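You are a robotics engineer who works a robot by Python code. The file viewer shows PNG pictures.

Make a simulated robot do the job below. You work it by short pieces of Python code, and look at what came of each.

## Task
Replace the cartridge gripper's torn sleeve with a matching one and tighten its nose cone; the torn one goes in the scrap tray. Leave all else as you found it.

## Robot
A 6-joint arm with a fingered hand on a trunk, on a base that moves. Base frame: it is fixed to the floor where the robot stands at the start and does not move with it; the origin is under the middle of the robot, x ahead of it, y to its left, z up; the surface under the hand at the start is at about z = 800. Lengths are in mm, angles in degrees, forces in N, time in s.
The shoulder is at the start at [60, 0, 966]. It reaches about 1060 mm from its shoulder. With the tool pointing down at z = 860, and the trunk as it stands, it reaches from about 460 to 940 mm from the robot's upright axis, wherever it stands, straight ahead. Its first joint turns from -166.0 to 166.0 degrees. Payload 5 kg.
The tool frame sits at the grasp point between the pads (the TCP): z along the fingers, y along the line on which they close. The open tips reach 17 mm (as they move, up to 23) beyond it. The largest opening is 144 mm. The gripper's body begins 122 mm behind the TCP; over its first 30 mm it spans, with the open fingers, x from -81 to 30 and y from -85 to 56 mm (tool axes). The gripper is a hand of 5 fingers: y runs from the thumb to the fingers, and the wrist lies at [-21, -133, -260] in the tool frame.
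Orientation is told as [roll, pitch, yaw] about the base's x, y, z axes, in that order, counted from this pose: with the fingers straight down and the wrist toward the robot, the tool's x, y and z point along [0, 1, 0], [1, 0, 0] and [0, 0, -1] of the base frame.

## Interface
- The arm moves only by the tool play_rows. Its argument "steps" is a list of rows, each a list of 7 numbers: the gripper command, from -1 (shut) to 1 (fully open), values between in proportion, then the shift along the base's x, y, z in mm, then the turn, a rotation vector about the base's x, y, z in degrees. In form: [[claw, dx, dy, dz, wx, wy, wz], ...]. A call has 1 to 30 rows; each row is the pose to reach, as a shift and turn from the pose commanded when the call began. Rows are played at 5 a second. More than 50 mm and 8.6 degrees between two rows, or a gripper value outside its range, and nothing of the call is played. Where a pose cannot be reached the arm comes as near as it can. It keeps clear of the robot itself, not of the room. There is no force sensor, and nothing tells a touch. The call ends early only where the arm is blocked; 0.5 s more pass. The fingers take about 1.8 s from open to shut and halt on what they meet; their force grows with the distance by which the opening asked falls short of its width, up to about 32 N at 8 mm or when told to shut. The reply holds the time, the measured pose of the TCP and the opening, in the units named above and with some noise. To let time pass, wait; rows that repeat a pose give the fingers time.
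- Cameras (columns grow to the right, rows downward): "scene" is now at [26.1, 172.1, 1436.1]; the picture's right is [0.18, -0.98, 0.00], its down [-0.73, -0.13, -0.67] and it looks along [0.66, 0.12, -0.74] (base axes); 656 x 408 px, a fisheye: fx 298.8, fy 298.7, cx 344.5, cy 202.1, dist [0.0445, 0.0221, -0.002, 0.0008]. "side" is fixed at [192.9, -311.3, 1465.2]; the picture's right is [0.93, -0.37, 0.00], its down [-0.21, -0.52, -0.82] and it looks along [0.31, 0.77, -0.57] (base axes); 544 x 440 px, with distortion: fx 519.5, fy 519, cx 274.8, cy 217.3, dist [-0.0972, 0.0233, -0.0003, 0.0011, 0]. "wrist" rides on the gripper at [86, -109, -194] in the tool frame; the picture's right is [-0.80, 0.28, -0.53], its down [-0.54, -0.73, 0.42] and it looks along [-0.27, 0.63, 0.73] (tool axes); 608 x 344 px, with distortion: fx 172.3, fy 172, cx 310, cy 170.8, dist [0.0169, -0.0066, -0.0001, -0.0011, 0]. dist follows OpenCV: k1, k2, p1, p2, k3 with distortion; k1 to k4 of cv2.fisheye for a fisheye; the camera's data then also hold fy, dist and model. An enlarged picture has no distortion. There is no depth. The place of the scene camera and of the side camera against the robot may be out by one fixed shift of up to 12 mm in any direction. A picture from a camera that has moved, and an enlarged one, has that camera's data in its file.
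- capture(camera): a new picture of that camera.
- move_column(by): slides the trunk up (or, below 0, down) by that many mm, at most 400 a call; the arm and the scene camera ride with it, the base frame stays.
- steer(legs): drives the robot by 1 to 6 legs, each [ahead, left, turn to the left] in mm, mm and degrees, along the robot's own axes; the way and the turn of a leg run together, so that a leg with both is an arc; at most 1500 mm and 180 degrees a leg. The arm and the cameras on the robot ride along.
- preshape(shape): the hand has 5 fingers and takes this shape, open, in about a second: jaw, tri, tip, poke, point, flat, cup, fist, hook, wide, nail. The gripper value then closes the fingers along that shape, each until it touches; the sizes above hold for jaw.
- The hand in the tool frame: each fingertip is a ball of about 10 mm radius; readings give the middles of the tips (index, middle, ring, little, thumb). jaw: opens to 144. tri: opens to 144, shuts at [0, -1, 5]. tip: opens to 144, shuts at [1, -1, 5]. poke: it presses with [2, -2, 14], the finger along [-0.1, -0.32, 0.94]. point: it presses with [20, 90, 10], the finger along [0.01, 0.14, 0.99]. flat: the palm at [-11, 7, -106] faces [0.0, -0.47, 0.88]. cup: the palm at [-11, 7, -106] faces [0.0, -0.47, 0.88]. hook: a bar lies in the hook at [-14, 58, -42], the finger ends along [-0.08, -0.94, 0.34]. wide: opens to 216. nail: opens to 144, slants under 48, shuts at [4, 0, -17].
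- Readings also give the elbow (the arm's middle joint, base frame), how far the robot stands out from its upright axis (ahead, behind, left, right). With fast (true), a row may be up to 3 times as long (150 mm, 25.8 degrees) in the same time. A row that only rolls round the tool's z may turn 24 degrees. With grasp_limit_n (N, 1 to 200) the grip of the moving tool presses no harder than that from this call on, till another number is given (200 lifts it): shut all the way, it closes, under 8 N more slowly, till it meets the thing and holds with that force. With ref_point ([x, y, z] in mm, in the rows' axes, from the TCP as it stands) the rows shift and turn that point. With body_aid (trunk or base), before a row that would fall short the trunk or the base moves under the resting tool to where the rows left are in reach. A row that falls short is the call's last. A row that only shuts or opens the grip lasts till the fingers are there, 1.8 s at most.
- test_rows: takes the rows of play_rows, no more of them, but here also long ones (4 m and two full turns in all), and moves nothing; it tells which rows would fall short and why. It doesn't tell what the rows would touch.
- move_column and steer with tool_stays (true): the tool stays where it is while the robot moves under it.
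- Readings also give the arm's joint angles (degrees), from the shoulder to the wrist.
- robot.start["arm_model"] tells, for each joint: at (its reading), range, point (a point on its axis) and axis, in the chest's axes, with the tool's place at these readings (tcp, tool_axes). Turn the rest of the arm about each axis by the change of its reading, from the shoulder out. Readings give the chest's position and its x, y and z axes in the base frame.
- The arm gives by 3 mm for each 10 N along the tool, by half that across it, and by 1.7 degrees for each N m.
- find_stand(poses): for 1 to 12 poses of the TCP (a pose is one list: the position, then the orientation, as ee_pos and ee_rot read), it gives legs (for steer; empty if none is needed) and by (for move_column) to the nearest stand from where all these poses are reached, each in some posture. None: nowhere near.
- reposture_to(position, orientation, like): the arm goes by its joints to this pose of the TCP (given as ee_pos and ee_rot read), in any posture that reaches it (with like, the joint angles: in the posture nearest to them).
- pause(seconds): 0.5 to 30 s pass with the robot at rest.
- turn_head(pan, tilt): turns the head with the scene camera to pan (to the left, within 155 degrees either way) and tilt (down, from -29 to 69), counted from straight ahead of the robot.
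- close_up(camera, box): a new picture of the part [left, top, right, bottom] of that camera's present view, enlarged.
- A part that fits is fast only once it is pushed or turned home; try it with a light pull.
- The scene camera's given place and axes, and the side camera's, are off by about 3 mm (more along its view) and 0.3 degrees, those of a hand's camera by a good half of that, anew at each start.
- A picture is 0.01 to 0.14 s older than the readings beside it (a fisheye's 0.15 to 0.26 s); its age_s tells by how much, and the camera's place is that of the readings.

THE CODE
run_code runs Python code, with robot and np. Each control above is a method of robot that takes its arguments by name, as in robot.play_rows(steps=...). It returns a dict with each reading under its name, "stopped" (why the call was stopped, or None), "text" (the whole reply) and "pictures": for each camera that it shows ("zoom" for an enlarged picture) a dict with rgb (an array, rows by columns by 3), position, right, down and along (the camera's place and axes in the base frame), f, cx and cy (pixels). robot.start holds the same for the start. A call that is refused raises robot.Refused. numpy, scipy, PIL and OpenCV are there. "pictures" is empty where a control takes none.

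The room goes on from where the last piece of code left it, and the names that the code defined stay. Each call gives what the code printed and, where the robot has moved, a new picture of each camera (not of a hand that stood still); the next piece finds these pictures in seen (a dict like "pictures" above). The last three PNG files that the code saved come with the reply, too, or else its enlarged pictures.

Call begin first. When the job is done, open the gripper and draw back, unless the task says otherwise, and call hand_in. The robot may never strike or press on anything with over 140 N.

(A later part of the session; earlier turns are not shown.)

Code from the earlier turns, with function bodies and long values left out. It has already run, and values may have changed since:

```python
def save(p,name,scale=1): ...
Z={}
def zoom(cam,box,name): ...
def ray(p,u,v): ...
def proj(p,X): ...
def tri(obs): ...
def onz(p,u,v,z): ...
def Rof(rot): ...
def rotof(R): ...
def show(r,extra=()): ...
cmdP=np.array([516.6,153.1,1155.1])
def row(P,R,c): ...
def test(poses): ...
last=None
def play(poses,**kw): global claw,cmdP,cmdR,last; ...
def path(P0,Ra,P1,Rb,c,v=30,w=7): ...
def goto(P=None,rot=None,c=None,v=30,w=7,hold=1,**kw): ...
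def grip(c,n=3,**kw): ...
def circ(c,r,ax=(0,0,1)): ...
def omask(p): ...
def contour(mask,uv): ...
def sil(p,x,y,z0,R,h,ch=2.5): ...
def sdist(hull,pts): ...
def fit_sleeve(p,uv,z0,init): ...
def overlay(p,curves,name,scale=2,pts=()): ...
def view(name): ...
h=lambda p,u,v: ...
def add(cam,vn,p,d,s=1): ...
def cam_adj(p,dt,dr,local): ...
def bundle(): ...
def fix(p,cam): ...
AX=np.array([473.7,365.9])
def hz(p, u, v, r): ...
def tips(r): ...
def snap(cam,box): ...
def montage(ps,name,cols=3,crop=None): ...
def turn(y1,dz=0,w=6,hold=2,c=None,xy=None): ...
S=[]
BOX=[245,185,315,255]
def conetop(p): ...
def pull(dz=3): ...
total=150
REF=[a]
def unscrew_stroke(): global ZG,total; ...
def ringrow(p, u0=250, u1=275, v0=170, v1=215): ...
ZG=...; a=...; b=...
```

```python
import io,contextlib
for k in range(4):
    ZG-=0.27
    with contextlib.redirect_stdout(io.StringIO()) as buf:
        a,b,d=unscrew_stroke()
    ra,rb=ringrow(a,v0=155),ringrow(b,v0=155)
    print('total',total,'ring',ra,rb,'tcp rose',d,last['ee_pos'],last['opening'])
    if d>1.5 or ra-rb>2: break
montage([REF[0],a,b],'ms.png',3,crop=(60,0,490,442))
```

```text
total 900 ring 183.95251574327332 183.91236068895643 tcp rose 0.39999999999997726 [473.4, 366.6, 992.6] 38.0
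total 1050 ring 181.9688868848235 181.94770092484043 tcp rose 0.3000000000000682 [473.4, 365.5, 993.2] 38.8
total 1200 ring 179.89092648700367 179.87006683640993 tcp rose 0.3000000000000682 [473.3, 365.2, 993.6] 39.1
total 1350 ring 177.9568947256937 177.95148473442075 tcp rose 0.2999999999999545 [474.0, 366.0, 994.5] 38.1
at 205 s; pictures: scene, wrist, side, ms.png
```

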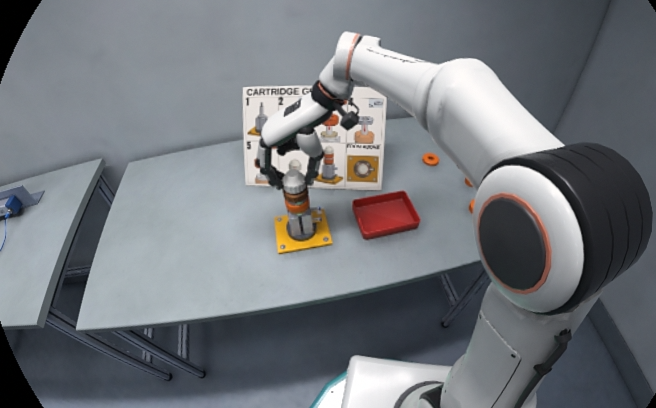

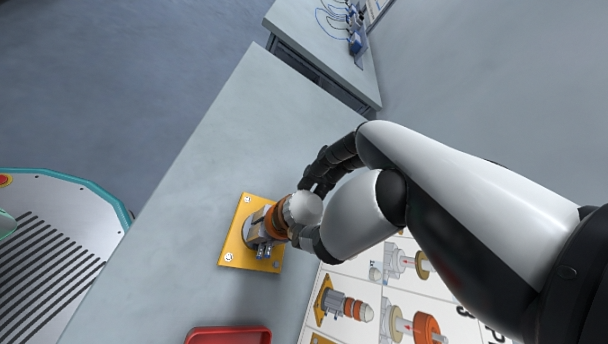

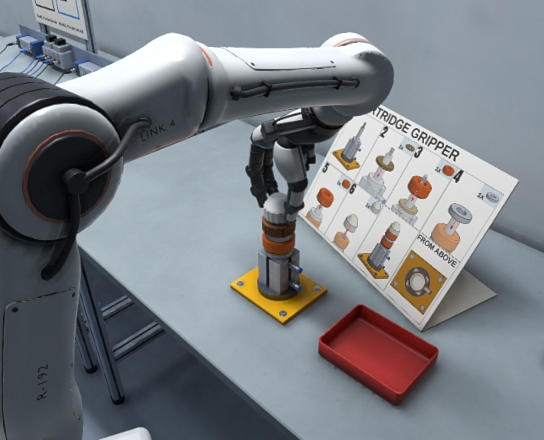

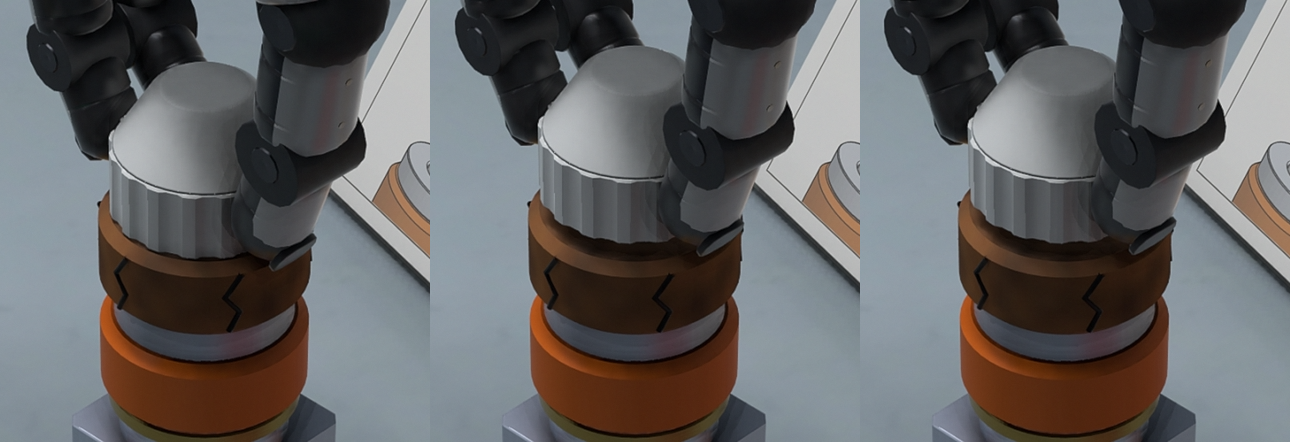

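```python
for k in range(4):
    ZG-=0.27
    with contextlib.redirect_stdout(io.StringIO()) as buf:
        a,b,d=unscrew_stroke()
    ra,rb=ringrow(a,v0=140,v1=200),ringrow(b,v0=140,v1=200)
    print('total',total,'ring',ra,rb,'tcp rose',d,last['ee_pos'],last['opening'])
    if d>1.5 or ra-rb>2: break
montage([REF[0],a,b],'ms.png',3,crop=(60,0,490,442))
```

```text
total 1500 ring 174.52075431942689 168.34759115240885 tcp rose 1.099999999999909 [472.8, 366.3, 996.3] 39.2
at 221 s; pictures: scene, wrist, side, ms.png
```

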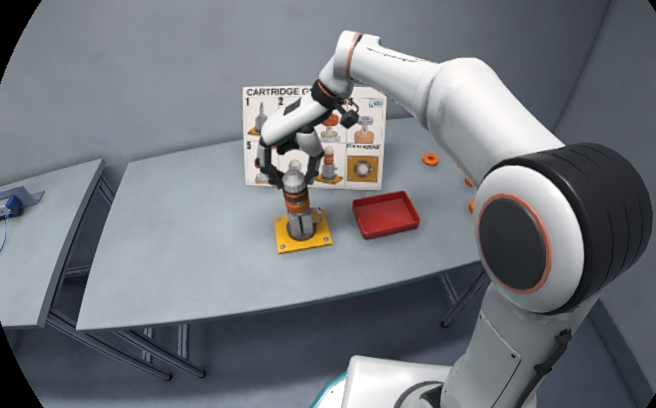

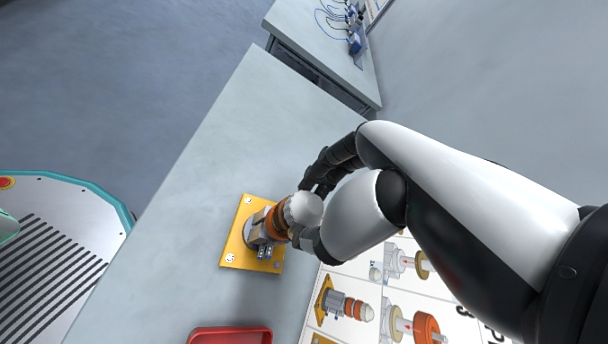

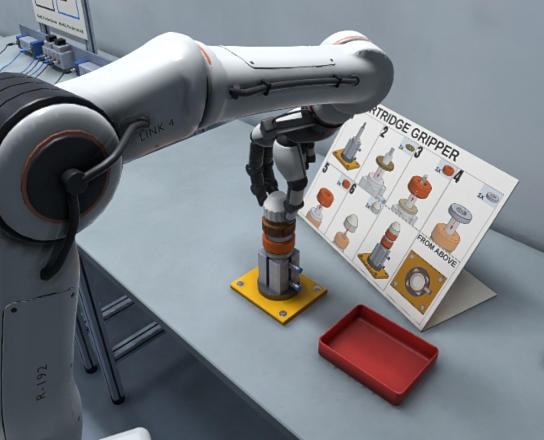

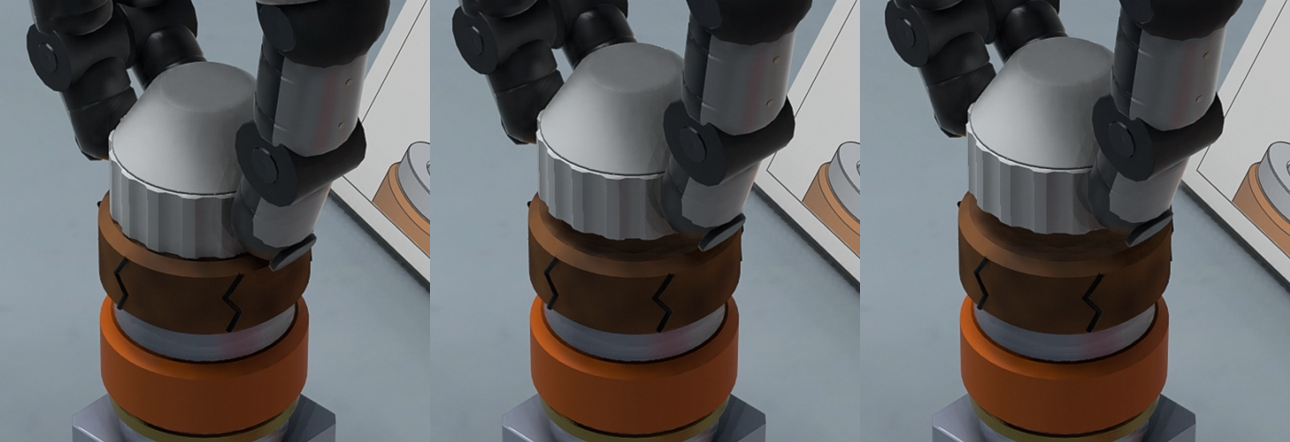

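```python
print(ZG,cmdP)
S=[]
for z in (1002,1010,1030):
    goto([*AX,z],v=2,hold=1); S.append(snap('side',[240,170,320,250]))
montage(S,'ms.png',3,crop=(60,0,490,442))
zoom('wrist',[255,170,345,250],'wcone')
```

```text
994.3999999999999 [473.7 365.9 997.4]
t 222.4 pos [472.7, 366.4, 1002.6] rot [0.2, 0.2, 99.9] open 39.0 stopped None
t 223.5 pos [473.5, 366.9, 1010.5] rot [0.2, 0.2, 99.8] open 38.7 stopped None
t 226.1 pos [472.0, 366.3, 1031.1] rot [0.2, 0.2, 99.9] open 38.7 stopped None
wcone {'position': [407.7, 244.7, 1225.3], 'right': [0.7368, 0.4182, 0.5313], 'down': [0.6583, -0.6232, -0.4222], 'along': [0.1545, 0.6609, -0.7345], 'f': 745.3, 'cx': 346.8, 'cy': 3.3, 'age_s': 0.023} (346, 608, 3)
at 226 s; pictures: scene, wrist, side, ms.png, wcone.png
```

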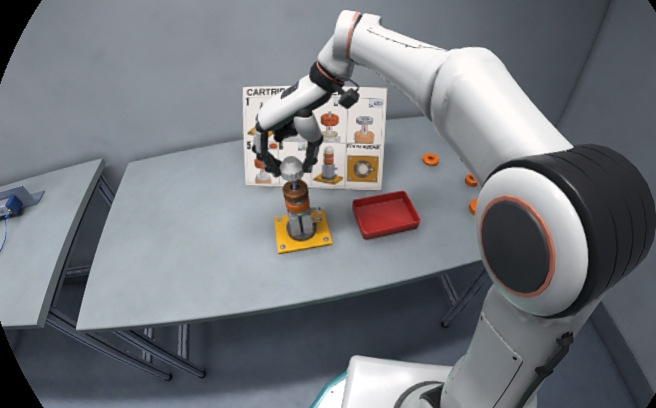

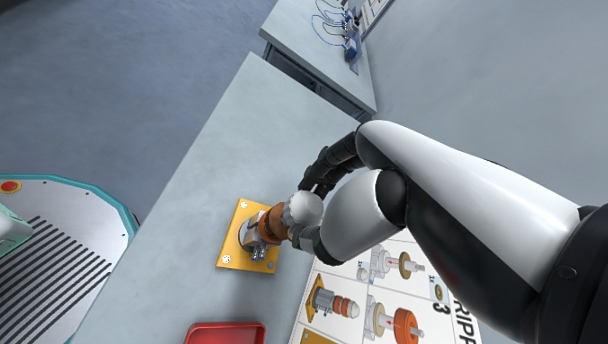

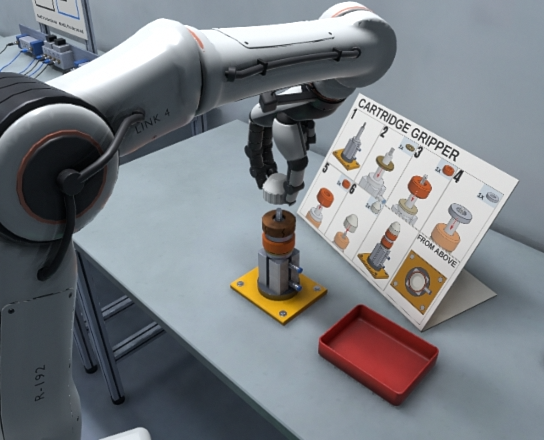

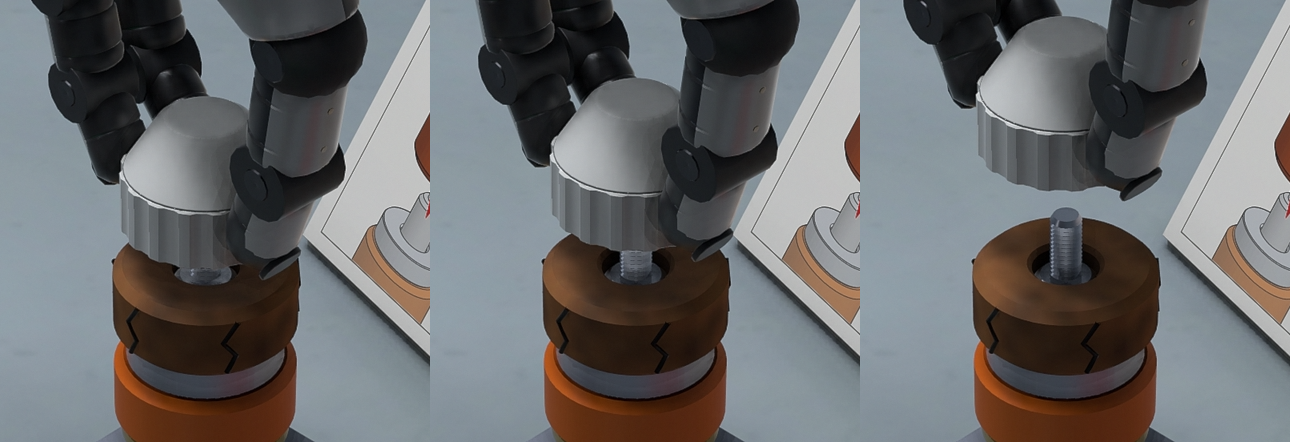

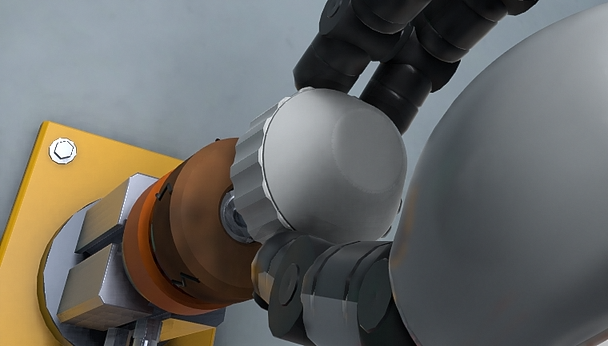

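```python
PARK=np.array([400.,555.])
print(test([([*AX,1050],[0,0,100]),([*PARK,1050],[0,0,60]),([*PARK,815],[0,0,60])])['text'])
goto([*AX,1050],v=15); goto([*PARK,1050],rot=[0,0,60],v=20,w=5); r=goto([*PARK,835],v=20,hold=2)
def around(cam,X,half):
    p=robot.capture(camera=cam)['pictures'][cam]; u,v=proj(fix(p,cam),X)[0]
    return snap(cam,[int(u-half),int(v-half),int(u+half),int(v+half)])
a=around('side',[*PARK,825],40); b=around('scene',[*PARK,825],28); save(a,'a.png'); save(b,'b.png')
```

```text
every row is in reach
fingertips at the last pose, as now bent (base frame): [[404.0, 588.0, 809.0], [425.0, 574.0, 809.0], [427.0, 532.0, 908.0], [441.0, 522.0, 915.0], [382.0, 527.0, 811.0]]
t 227.1 pos [471.3, 367.1, 1049.9] rot [0.2, 0.2, 99.9] open 38.7 stopped None
t 230.0 pos [397.4, 555.2, 1050.0] rot [0.0, 0.0, 60.0] open 38.7 stopped None
t 232.7 pos [398.4, 554.0, 834.8] rot [0.0, 0.0, 60.0] open 38.4 stopped None
at 233 s; pictures: scene, wrist, side, a.png, b.png
```

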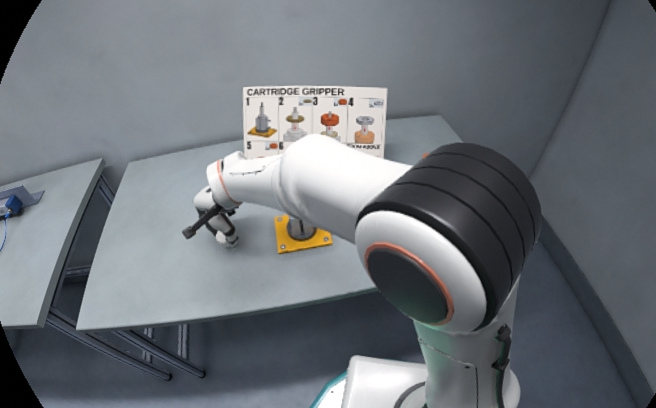

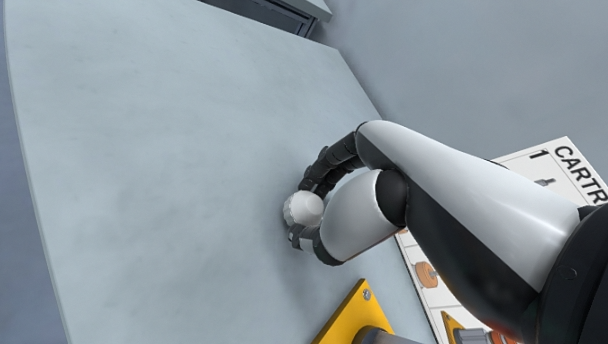

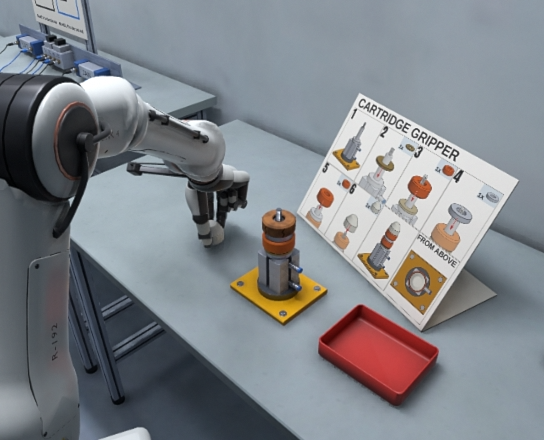

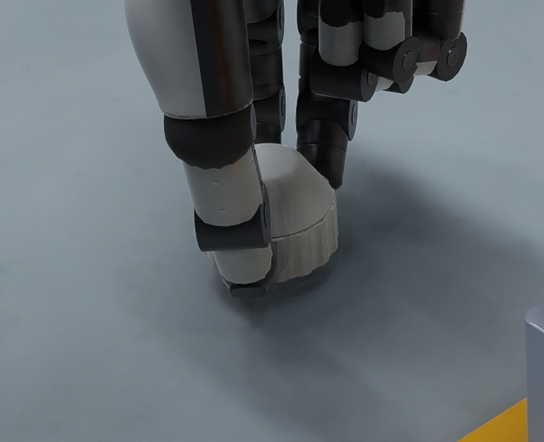

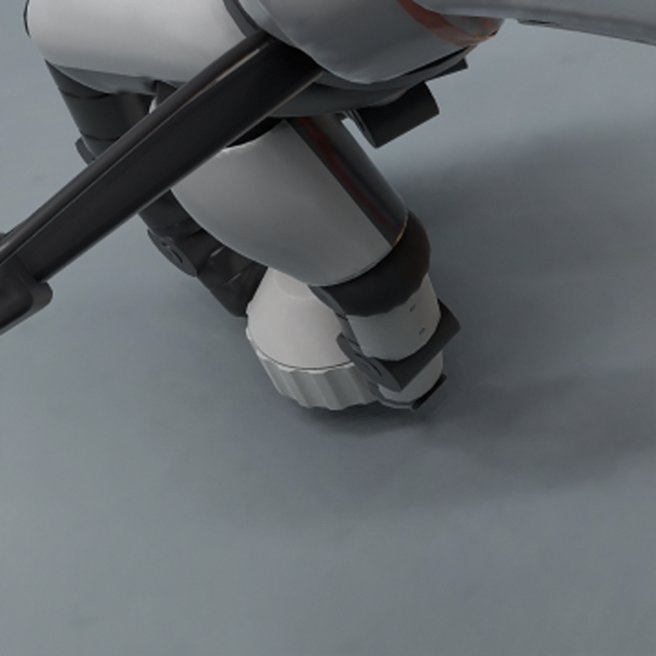

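```python
for z in (825,822,820,818.5,817,815.5):
    r=goto([*PARK,z],v=3,hold=2)
    if r['ee_pos'][2]-z>1.8: break
a=around('side',[*PARK,815],35); b=around('scene',[*PARK,815],28); save(a,'a.png'); save(b,'b.png')
```

```text
t 234.0 pos [398.8, 554.6, 825.1] rot [0.0, 0.0, 60.0] open 38.4 stopped None
t 234.7 pos [398.9, 556.1, 821.6] rot [0.0, 0.0, 60.0] open 38.4 stopped None
t 235.4 pos [399.0, 555.1, 819.8] rot [0.0, 0.0, 60.0] open 38.5 stopped None
t 236.1 pos [398.8, 555.0, 819.5] rot [0.0, -0.1, 60.0] open 38.5 stopped None
t 236.8 pos [398.9, 555.1, 819.3] rot [0.0, -0.1, 60.2] open 38.6 stopped None
at 237 s; pictures: scene, wrist, side, a.png, b.png
```

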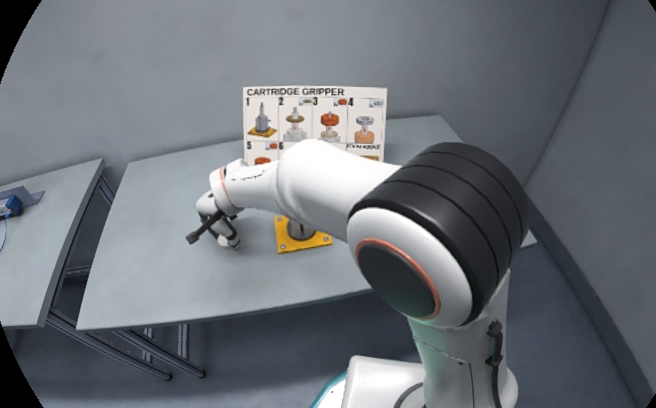

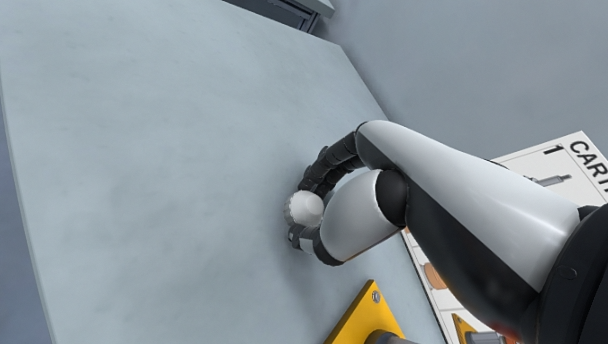

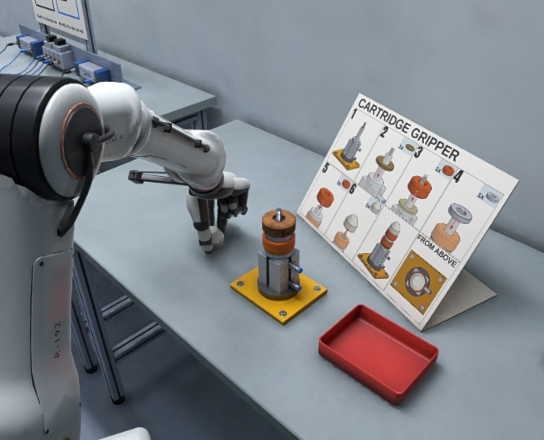

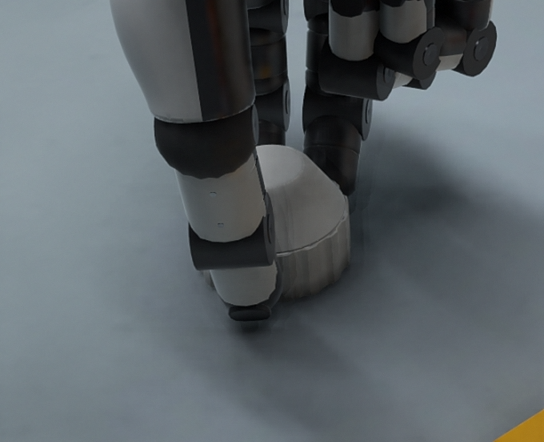

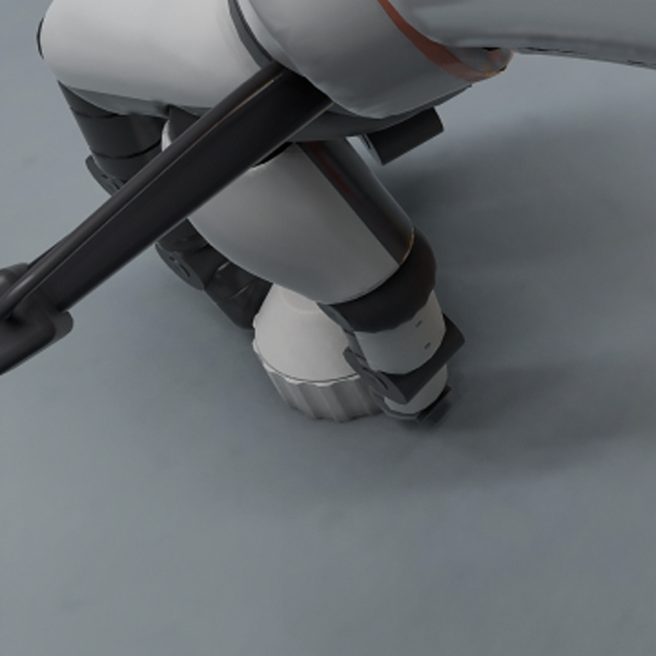

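```python
goto([*PARK,819.5],hold=1); grip(0.2,n=3); goto([*PARK,880],v=10); 
Z['park_w']=snap('wrist',[255,170,345,250]); save(Z['park_w'],'a.png')
goto([*PARK,1050],v=25); goto([*AX,1050],rot=[0,0,100],v=20,w=5,hold=2)
zoom('side',[250,195,310,255],'stud_d'); zoom('scene',[272,165,318,211],'stud_s')
```

```text
t 237.3 pos [398.6, 554.8, 819.5] rot [0.0, -0.1, 59.9] open 38.6 stopped None
t 239.3 pos [398.5, 554.8, 819.4] rot [0.0, 0.0, 59.9] open 86.3 stopped None
   fingertips [[13.0, 52.8, 5.9], [-11.6, 52.6, 6.1], [-35.4, -9.7, -78.7], [-51.2, -10.4, -88.2], [0.2, -55.1, 4.4]]
t 241.2 pos [399.0, 554.3, 880.6] rot [0.0, 0.0, 59.9] open 86.4 stopped None
t 243.1 pos [398.5, 555.4, 1050.1] rot [0.0, 0.0, 59.9] open 86.4 stopped None
t 245.8 pos [471.9, 366.7, 1049.5] rot [-0.1, -0.3, 100.0] open 86.4 stopped None
stud_d {'position': [192.9, -311.3, 1465.2], 'right': [0.9281, -0.3722, 0.0], 'down': [-0.2105, -0.5249, -0.8247], 'along': [0.307, 0.7654, -0.5655], 'f': 3815.2, 'cx': 233.8, 'cy': 164.1, 'age_s': 0.039} (442, 544, 3)
stud_s {'position': [26.6, 172.9, 1436.0], 'right': [0.1768, -0.9842, 0.0011], 'down': [-0.7308, -0.132, -0.6697], 'along': [0.6593, 0.1176, -0.7426], 'f': 2447.2, 'cx': 740.0, 'cy': 445.9, 'age_s': 0.201} (656, 656, 3)
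at 246 s; pictures: scene, wrist, side, a.png, stud_d.png, stud_s.png
```

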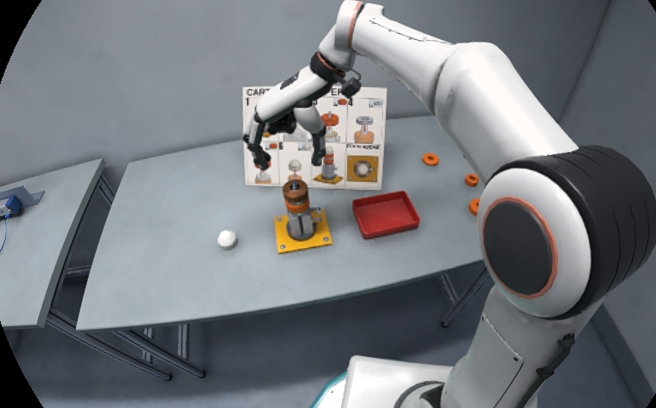

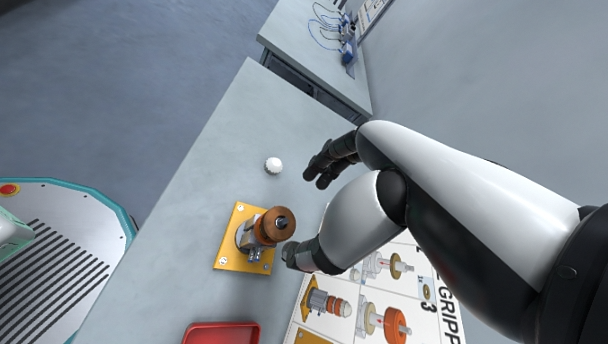

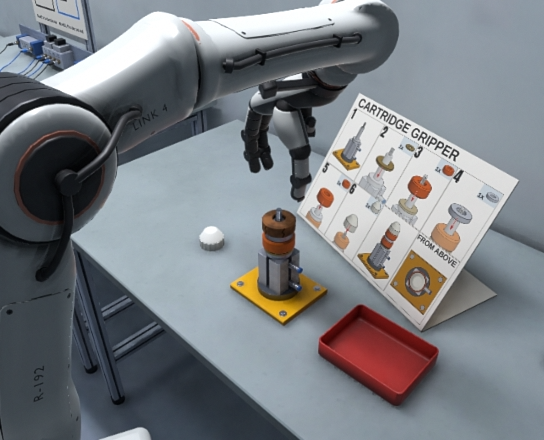

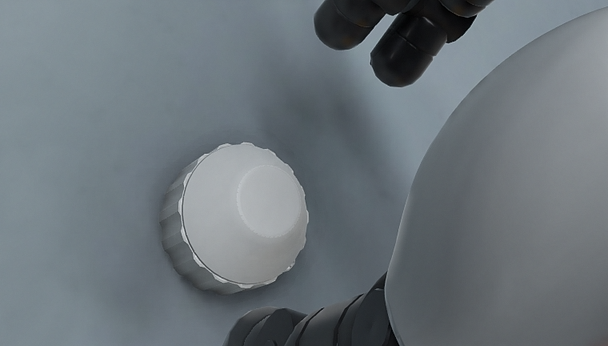

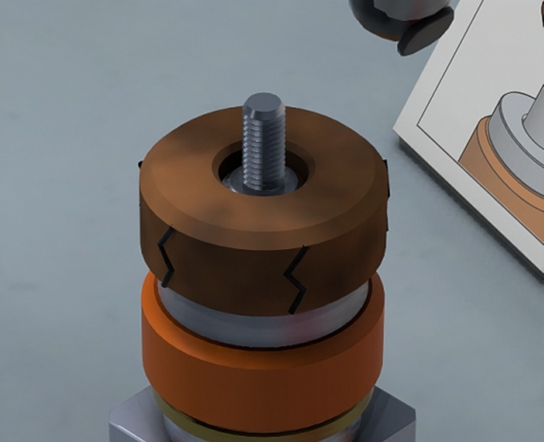

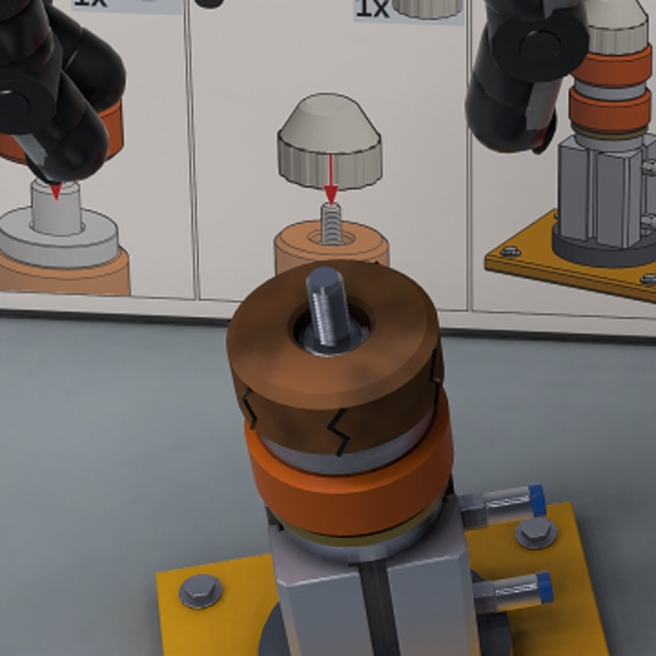

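```python
zoom('side',[305,290,450,415],'tray_d'); zoom('scene',[345,175,430,250],'tray_s')
print(tri([(fix(Z['stud_d'],'side'),263,103),(fix(Z['stud_s'],'scene'),324,278)]))
goto([*AX,964.8],v=12,hold=2,c=0.25); grip(-1,n=4)
S=[snap('side',[240,180,320,260])]
goto([*AX,972],v=2,hold=2); S.append(snap('side',[240,180,320,260]))
montage(S,'ms.png',2,crop=(60,0,490,442))
```

```text
tray_d {'position': [192.9, -311.3, 1465.2], 'right': [0.9281, -0.3722, 0.0], 'down': [-0.2105, -0.5249, -0.8247], 'along': [0.307, 0.7654, -0.5655], 'f': 1766.5, 'cx': -84.5, 'cy': -248.3, 'age_s': 0.039} (442, 544, 3)
tray_s {'position': [26.6, 172.9, 1436.0], 'right': [0.1768, -0.9842, 0.0011], 'down': [-0.7308, -0.132, -0.6697], 'along': [0.6593, 0.1176, -0.7426], 'f': 2234.8, 'cx': -4.1, 'cy': 246.9, 'age_s': 0.201} (656, 656, 3)
(array([473.34, 366.15, 987.98]), [0.08, 0.08])
t 247.8 pos [472.0, 367.6, 964.0] rot [0.0, 0.0, 99.8] open 90.1 stopped None
t 250.7 pos [472.2, 367.6, 964.1] rot [0.0, 0.0, 99.8] open 45.0 stopped None
   fingertips [[12.1, 31.3, 6.4], [-12.6, 32.0, 5.9], [-35.5, -8.4, -92.1], [-52.1, -7.4, -100.1], [0.0, -37.6, 4.5]]
t 252.1 pos [471.8, 366.9, 972.5] rot [0.0, 0.0, 99.8] open 44.7 stopped None
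at 252 s; pictures: scene, wrist, side, tray_d.png, tray_s.png, ms.png
```

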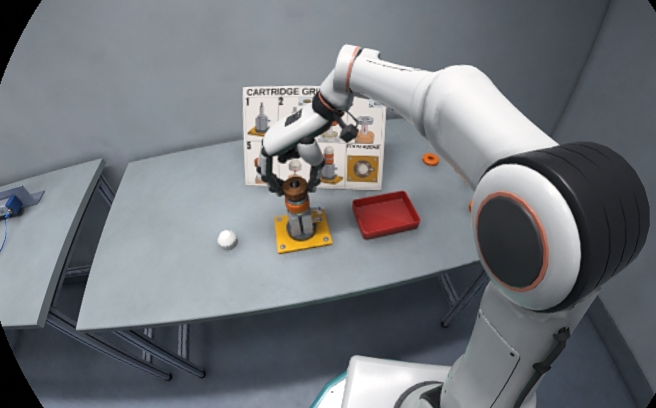

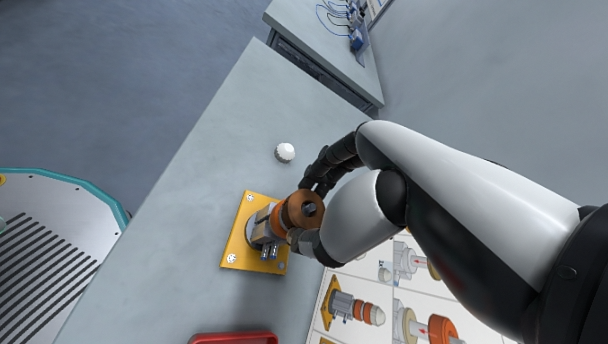

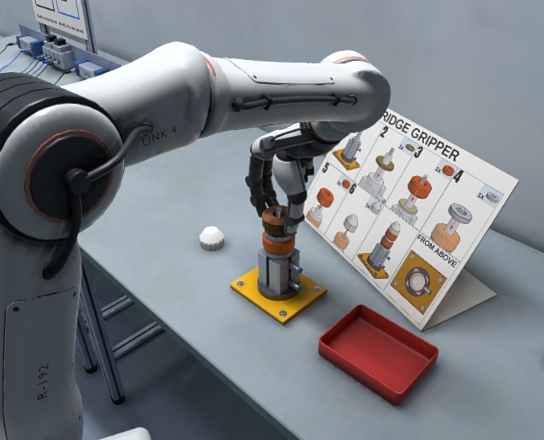

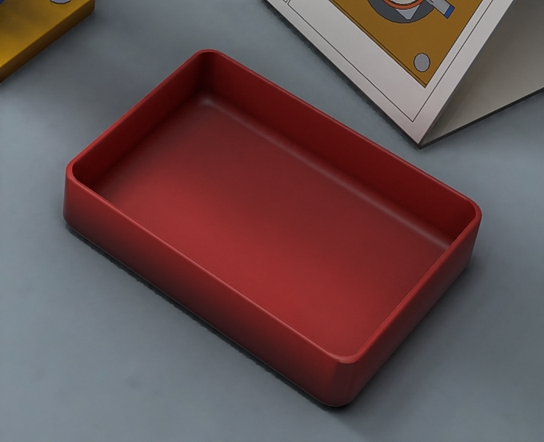

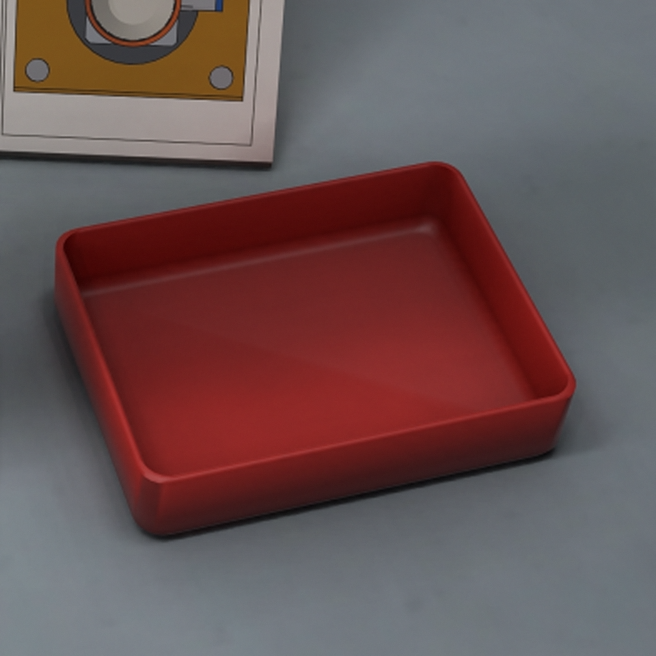

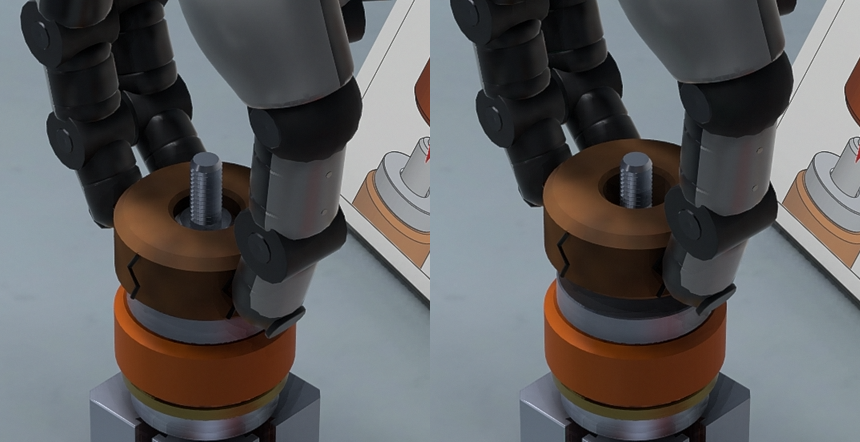

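```python
td,ts=fix(Z['tray_d'],'side'),fix(Z['tray_s'],'scene')
C4=[tri([(td,*a),(ts,*b)]) for a,b in (((68,170),(151,478)),((343,362),(573,389)),((479,208),(448,164)),((207,50),(60,237)))]
for c in C4: print(c)
TR=np.mean([c[0] for c in C4],0); print(TR)
goto([*AX,995],v=3,hold=0); goto([*AX,1040],v=8,hold=1)
Z['held_torn']=snap('wrist',[255,170,345,250]); save(Z['held_torn'],'a.png')
zoom('side',[250,195,310,255],'bare_d')
print(test([([*TR[:2],1040],[0,0,60]),([*TR[:2],820],[0,0,60])])['text'])
print(test([([*TR[:2],1040],[0,0,100]),([*TR[:2],820],[0,0,100])])['text'])
```

```text
(array([476.63, 199.39, 835.05]), [0.4, 0.4])
(array([538.27,  59.24, 836.46]), [0.85, 0.85])
(array([642.78, 106.7 , 836.12]), [0.18, 0.18])
(array([579.42, 246.47, 834.74]), [0.41, 0.41])
[559.28 152.95 835.59]
t 254.0 pos [474.8, 365.7, 994.2] rot [-0.1, 0.0, 99.8] open 44.5 stopped None
t 255.6 pos [473.3, 366.3, 1040.8] rot [0.0, 0.0, 99.8] open 44.1 stopped None
bare_d {'position': [192.9, -311.3, 1465.2], 'right': [0.9281, -0.3722, 0.0], 'down': [-0.2105, -0.5249, -0.8247], 'along': [0.307, 0.7654, -0.5655], 'f': 3815.2, 'cx': 233.8, 'cy': 164.1, 'age_s': 0.086} (442, 544, 3)
every row is in reach
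fingertips at the last pose, as now bent (base frame): [[563.0, 187.0, 814.0], [585.0, 175.0, 814.0], [586.0, 130.0, 913.0], [600.0, 120.0, 920.0], [540.0, 122.0, 816.0]]
every row is in reach
fingertips at the last pose, as now bent (base frame): [[541.0, 182.0, 814.0], [565.0, 187.0, 814.0], [595.0, 153.0, 913.0], [612.0, 155.0, 920.0], [565.0, 117.0, 816.0]]
at 256 s; pictures: scene, wrist, side, a.png, bare_d.png
```

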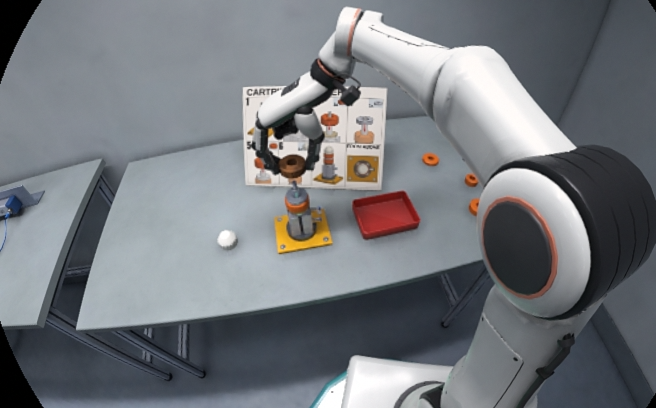

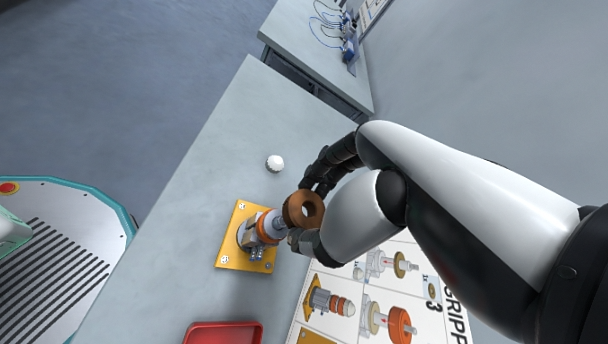

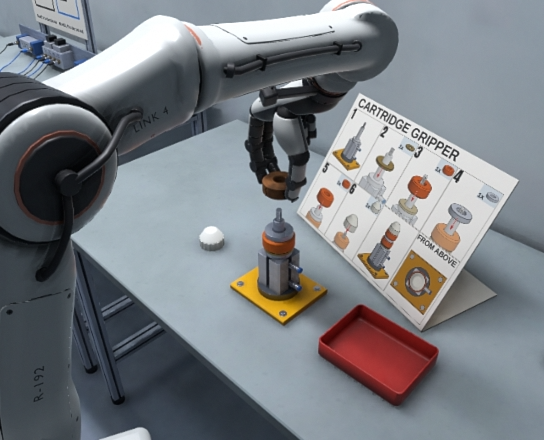

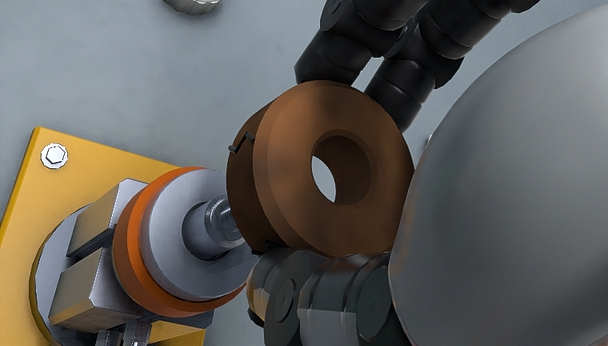

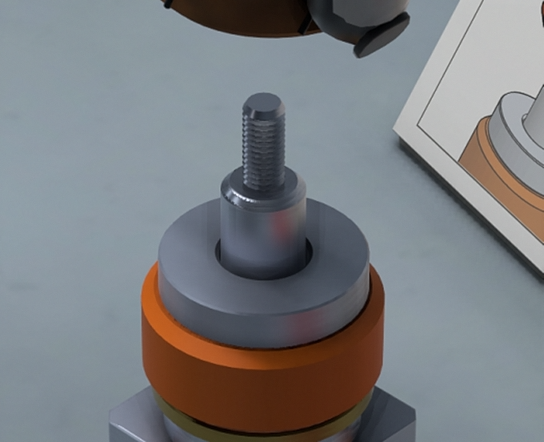

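```python
goto([*TR[:2],1040],rot=[0,0,100],v=20); goto([*TR[:2],850],v=20,hold=1); goto([*TR[:2],830],v=6,hold=2)
for z in (826,824,822.5,821,819.5,818):
    r=goto([*TR[:2],z],v=3,hold=2)
    if r['ee_pos'][2]-z>1.6: break
a=around('side',[*TR[:2],830],70); b=around('scene',[*TR[:2],830],45); save(a,'a.png'); save(b,'b.png')
```

```text
t 258.4 pos [557.9, 153.1, 1041.0] rot [0.0, -0.3, 99.8] open 43.8 stopped None
t 261.1 pos [559.0, 154.6, 850.0] rot [0.0, -0.2, 99.8] open 43.9 stopped None
t 262.3 pos [558.3, 153.4, 831.0] rot [0.0, -0.2, 99.8] open 43.9 stopped None
t 263.3 pos [558.9, 153.2, 825.8] rot [-0.1, -0.1, 99.7] open 43.9 stopped None
t 264.2 pos [558.4, 153.4, 823.5] rot [-0.1, -0.1, 99.7] open 43.9 stopped None
t 264.9 pos [559.1, 153.1, 823.9] rot [-0.1, -0.1, 99.7] open 44.0 stopped None
t 265.6 pos [559.1, 153.2, 823.7] rot [-0.2, -0.1, 99.7] open 44.0 stopped None
at 266 s; pictures: scene, wrist, side, a.png, b.png
```

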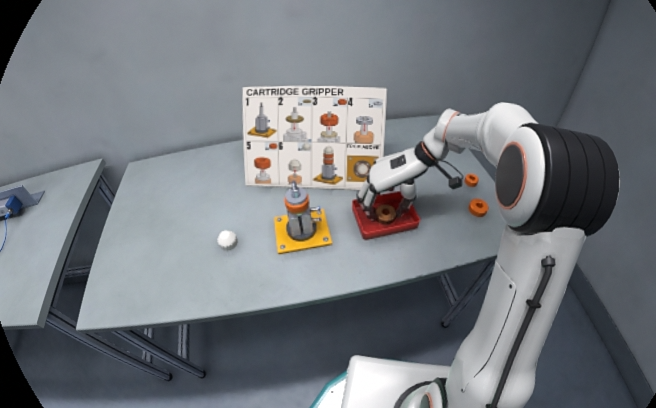

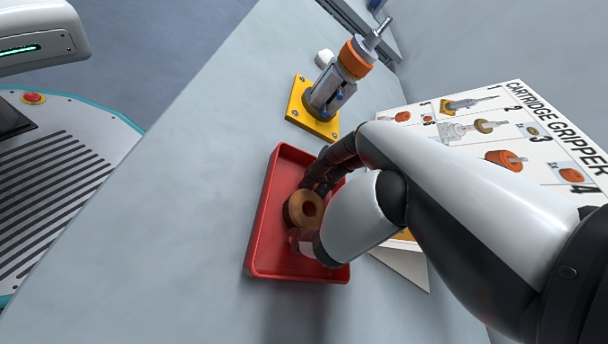

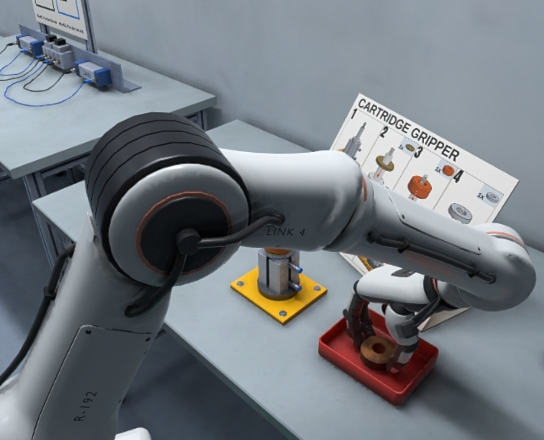

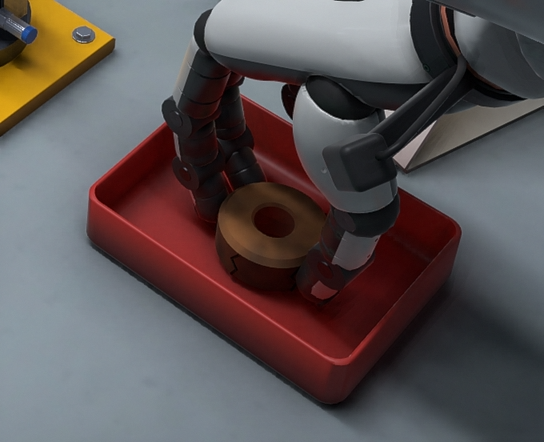

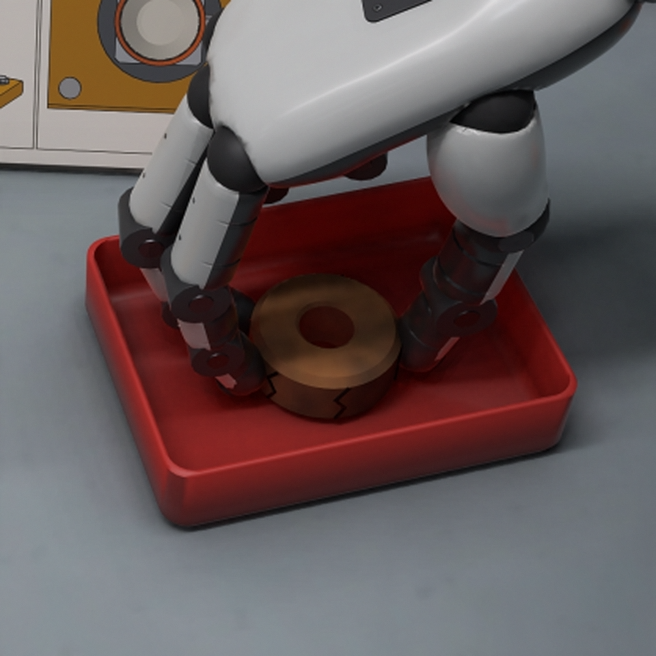

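```python
goto([*TR[:2],824],hold=1); grip(-0.12,n=3); goto([*TR[:2],880],v=8,hold=0); goto([*TR[:2],950],v=20)
save(snap('scene',[345,175,430,250]),'a.png')
SP=np.array([638.1,-125.3])
print(test([([*SP,950],[0,0,20]),([*SP,818],[0,0,20])])['text'])
goto([*SP,950],rot=[0,0,20],c=0.3,v=20,w=6); goto([*SP,880],v=15,hold=3)
Z['sp_w']=snap('wrist',[245,175,335,255]); save(Z['sp_w'],'b.png')
print(fit_sleeve(fix(Z['sp_w'],'wrist'),proj(fix(Z['sp_w'],'wrist'),[SP[0]+18,SP[1],824])[0],801,[*SP,29,24]))
```

```text
t 266.1 pos [559.1, 153.6, 824.3] rot [-0.1, -0.1, 99.7] open 43.9 stopped None
t 268.0 pos [558.7, 153.7, 823.9] rot [-0.1, -0.1, 99.7] open 63.4 stopped None
   fingertips [[11.8, 42.9, 6.2], [-12.3, 41.0, 6.5], [-35.7, -9.7, -78.9], [-52.0, -11.0, -89.2], [0.4, -44.3, 4.0]]
t 269.8 pos [556.4, 152.7, 881.3] rot [-0.2, -0.1, 99.7] open 63.4 stopped None
t 271.0 pos [560.2, 153.8, 950.3] rot [-0.2, -0.1, 99.7] open 63.4 stopped None
every row is in reach
fingertips at the last pose, as now bent (base frame): [[672.0, -99.0, 812.0], [681.0, -122.0, 812.0], [640.0, -161.0, 896.0], [643.0, -177.0, 906.0], [596.0, -140.0, 814.0]]
t 275.2 pos [637.7, -122.9, 951.4] rot [0.0, 0.2, 19.9] open 93.2 stopped None
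t 276.9 pos [638.9, -123.8, 879.5] rot [0.0, 0.2, 19.9] open 93.2 stopped None
(array([ 639.58, -125.1 ,   29.27,   22.29]), np.float64(0.5444581752754214))
at 277 s; pictures: scene, wrist, side, a.png, b.png
```

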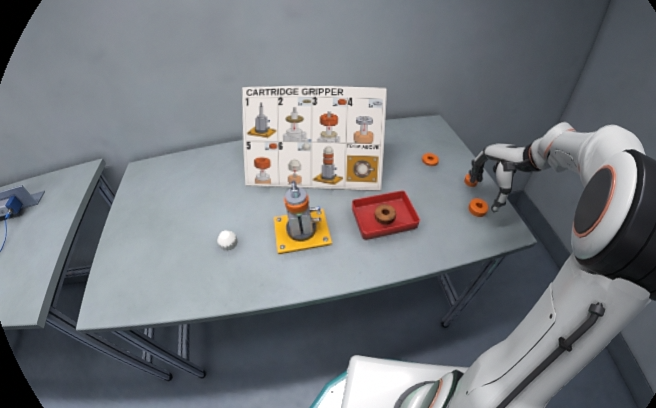

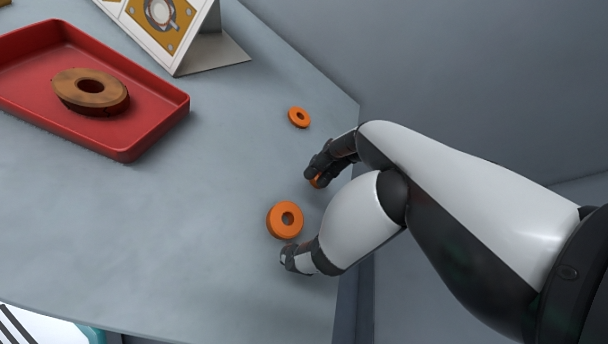

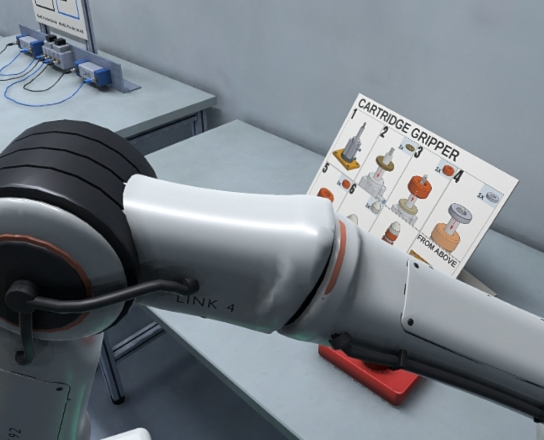

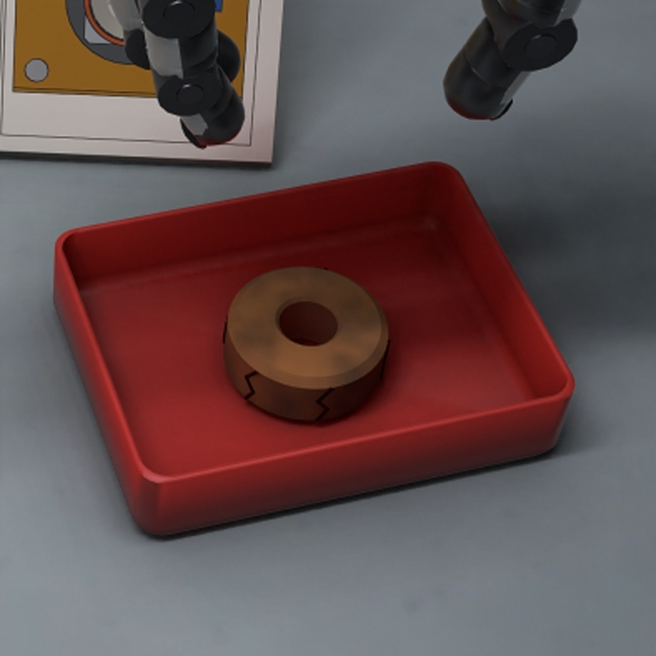

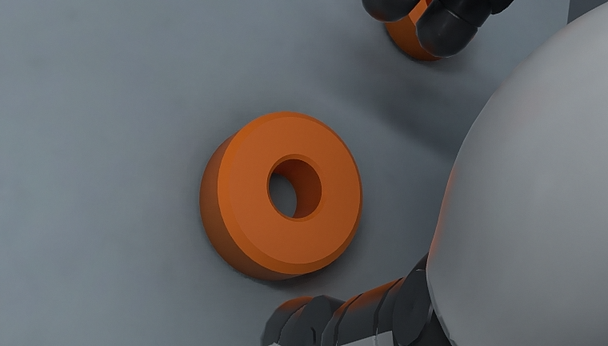

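```python
SP=np.array([639.0,-125.5])
goto([*SP,860],rot=[0,0,40],c=0.15,v=10); goto([*SP,830],v=8,hold=1); r=goto([*SP,820.3],v=3,hold=2)
a=snap('scene',[450,170,515,235]); save(a,'a.png')
grip(-1,n=4)
b=snap('wrist',[255,170,345,250]); 
goto([*SP,850],v=5,hold=2)
Z['held_new']=snap('wrist',[255,170,345,250]); montage([b,Z['held_new'],Z['held_torn']],'b.png',2)
```

```text
t 278.1 pos [638.5, -123.1, 859.9] rot [0.2, -0.1, 40.1] open 82.3 stopped None
t 279.4 pos [637.1, -123.6, 829.6] rot [0.2, -0.2, 39.9] open 82.2 stopped None
t 280.7 pos [637.8, -124.3, 818.7] rot [0.2, -0.2, 39.9] open 82.2 stopped None
t 283.0 pos [637.8, -124.1, 818.8] rot [0.2, -0.2, 39.9] open 46.4 stopped None
   fingertips [[13.1, 32.9, 6.6], [-12.4, 33.2, 5.1], [-35.6, -9.0, -88.8], [-50.4, -9.4, -97.4], [-0.8, -35.9, 3.3]]
t 285.0 pos [638.0, -124.8, 850.1] rot [0.2, -0.2, 39.9] open 45.2 stopped None
at 285 s; pictures: scene, wrist, side, a.png, b.png
```

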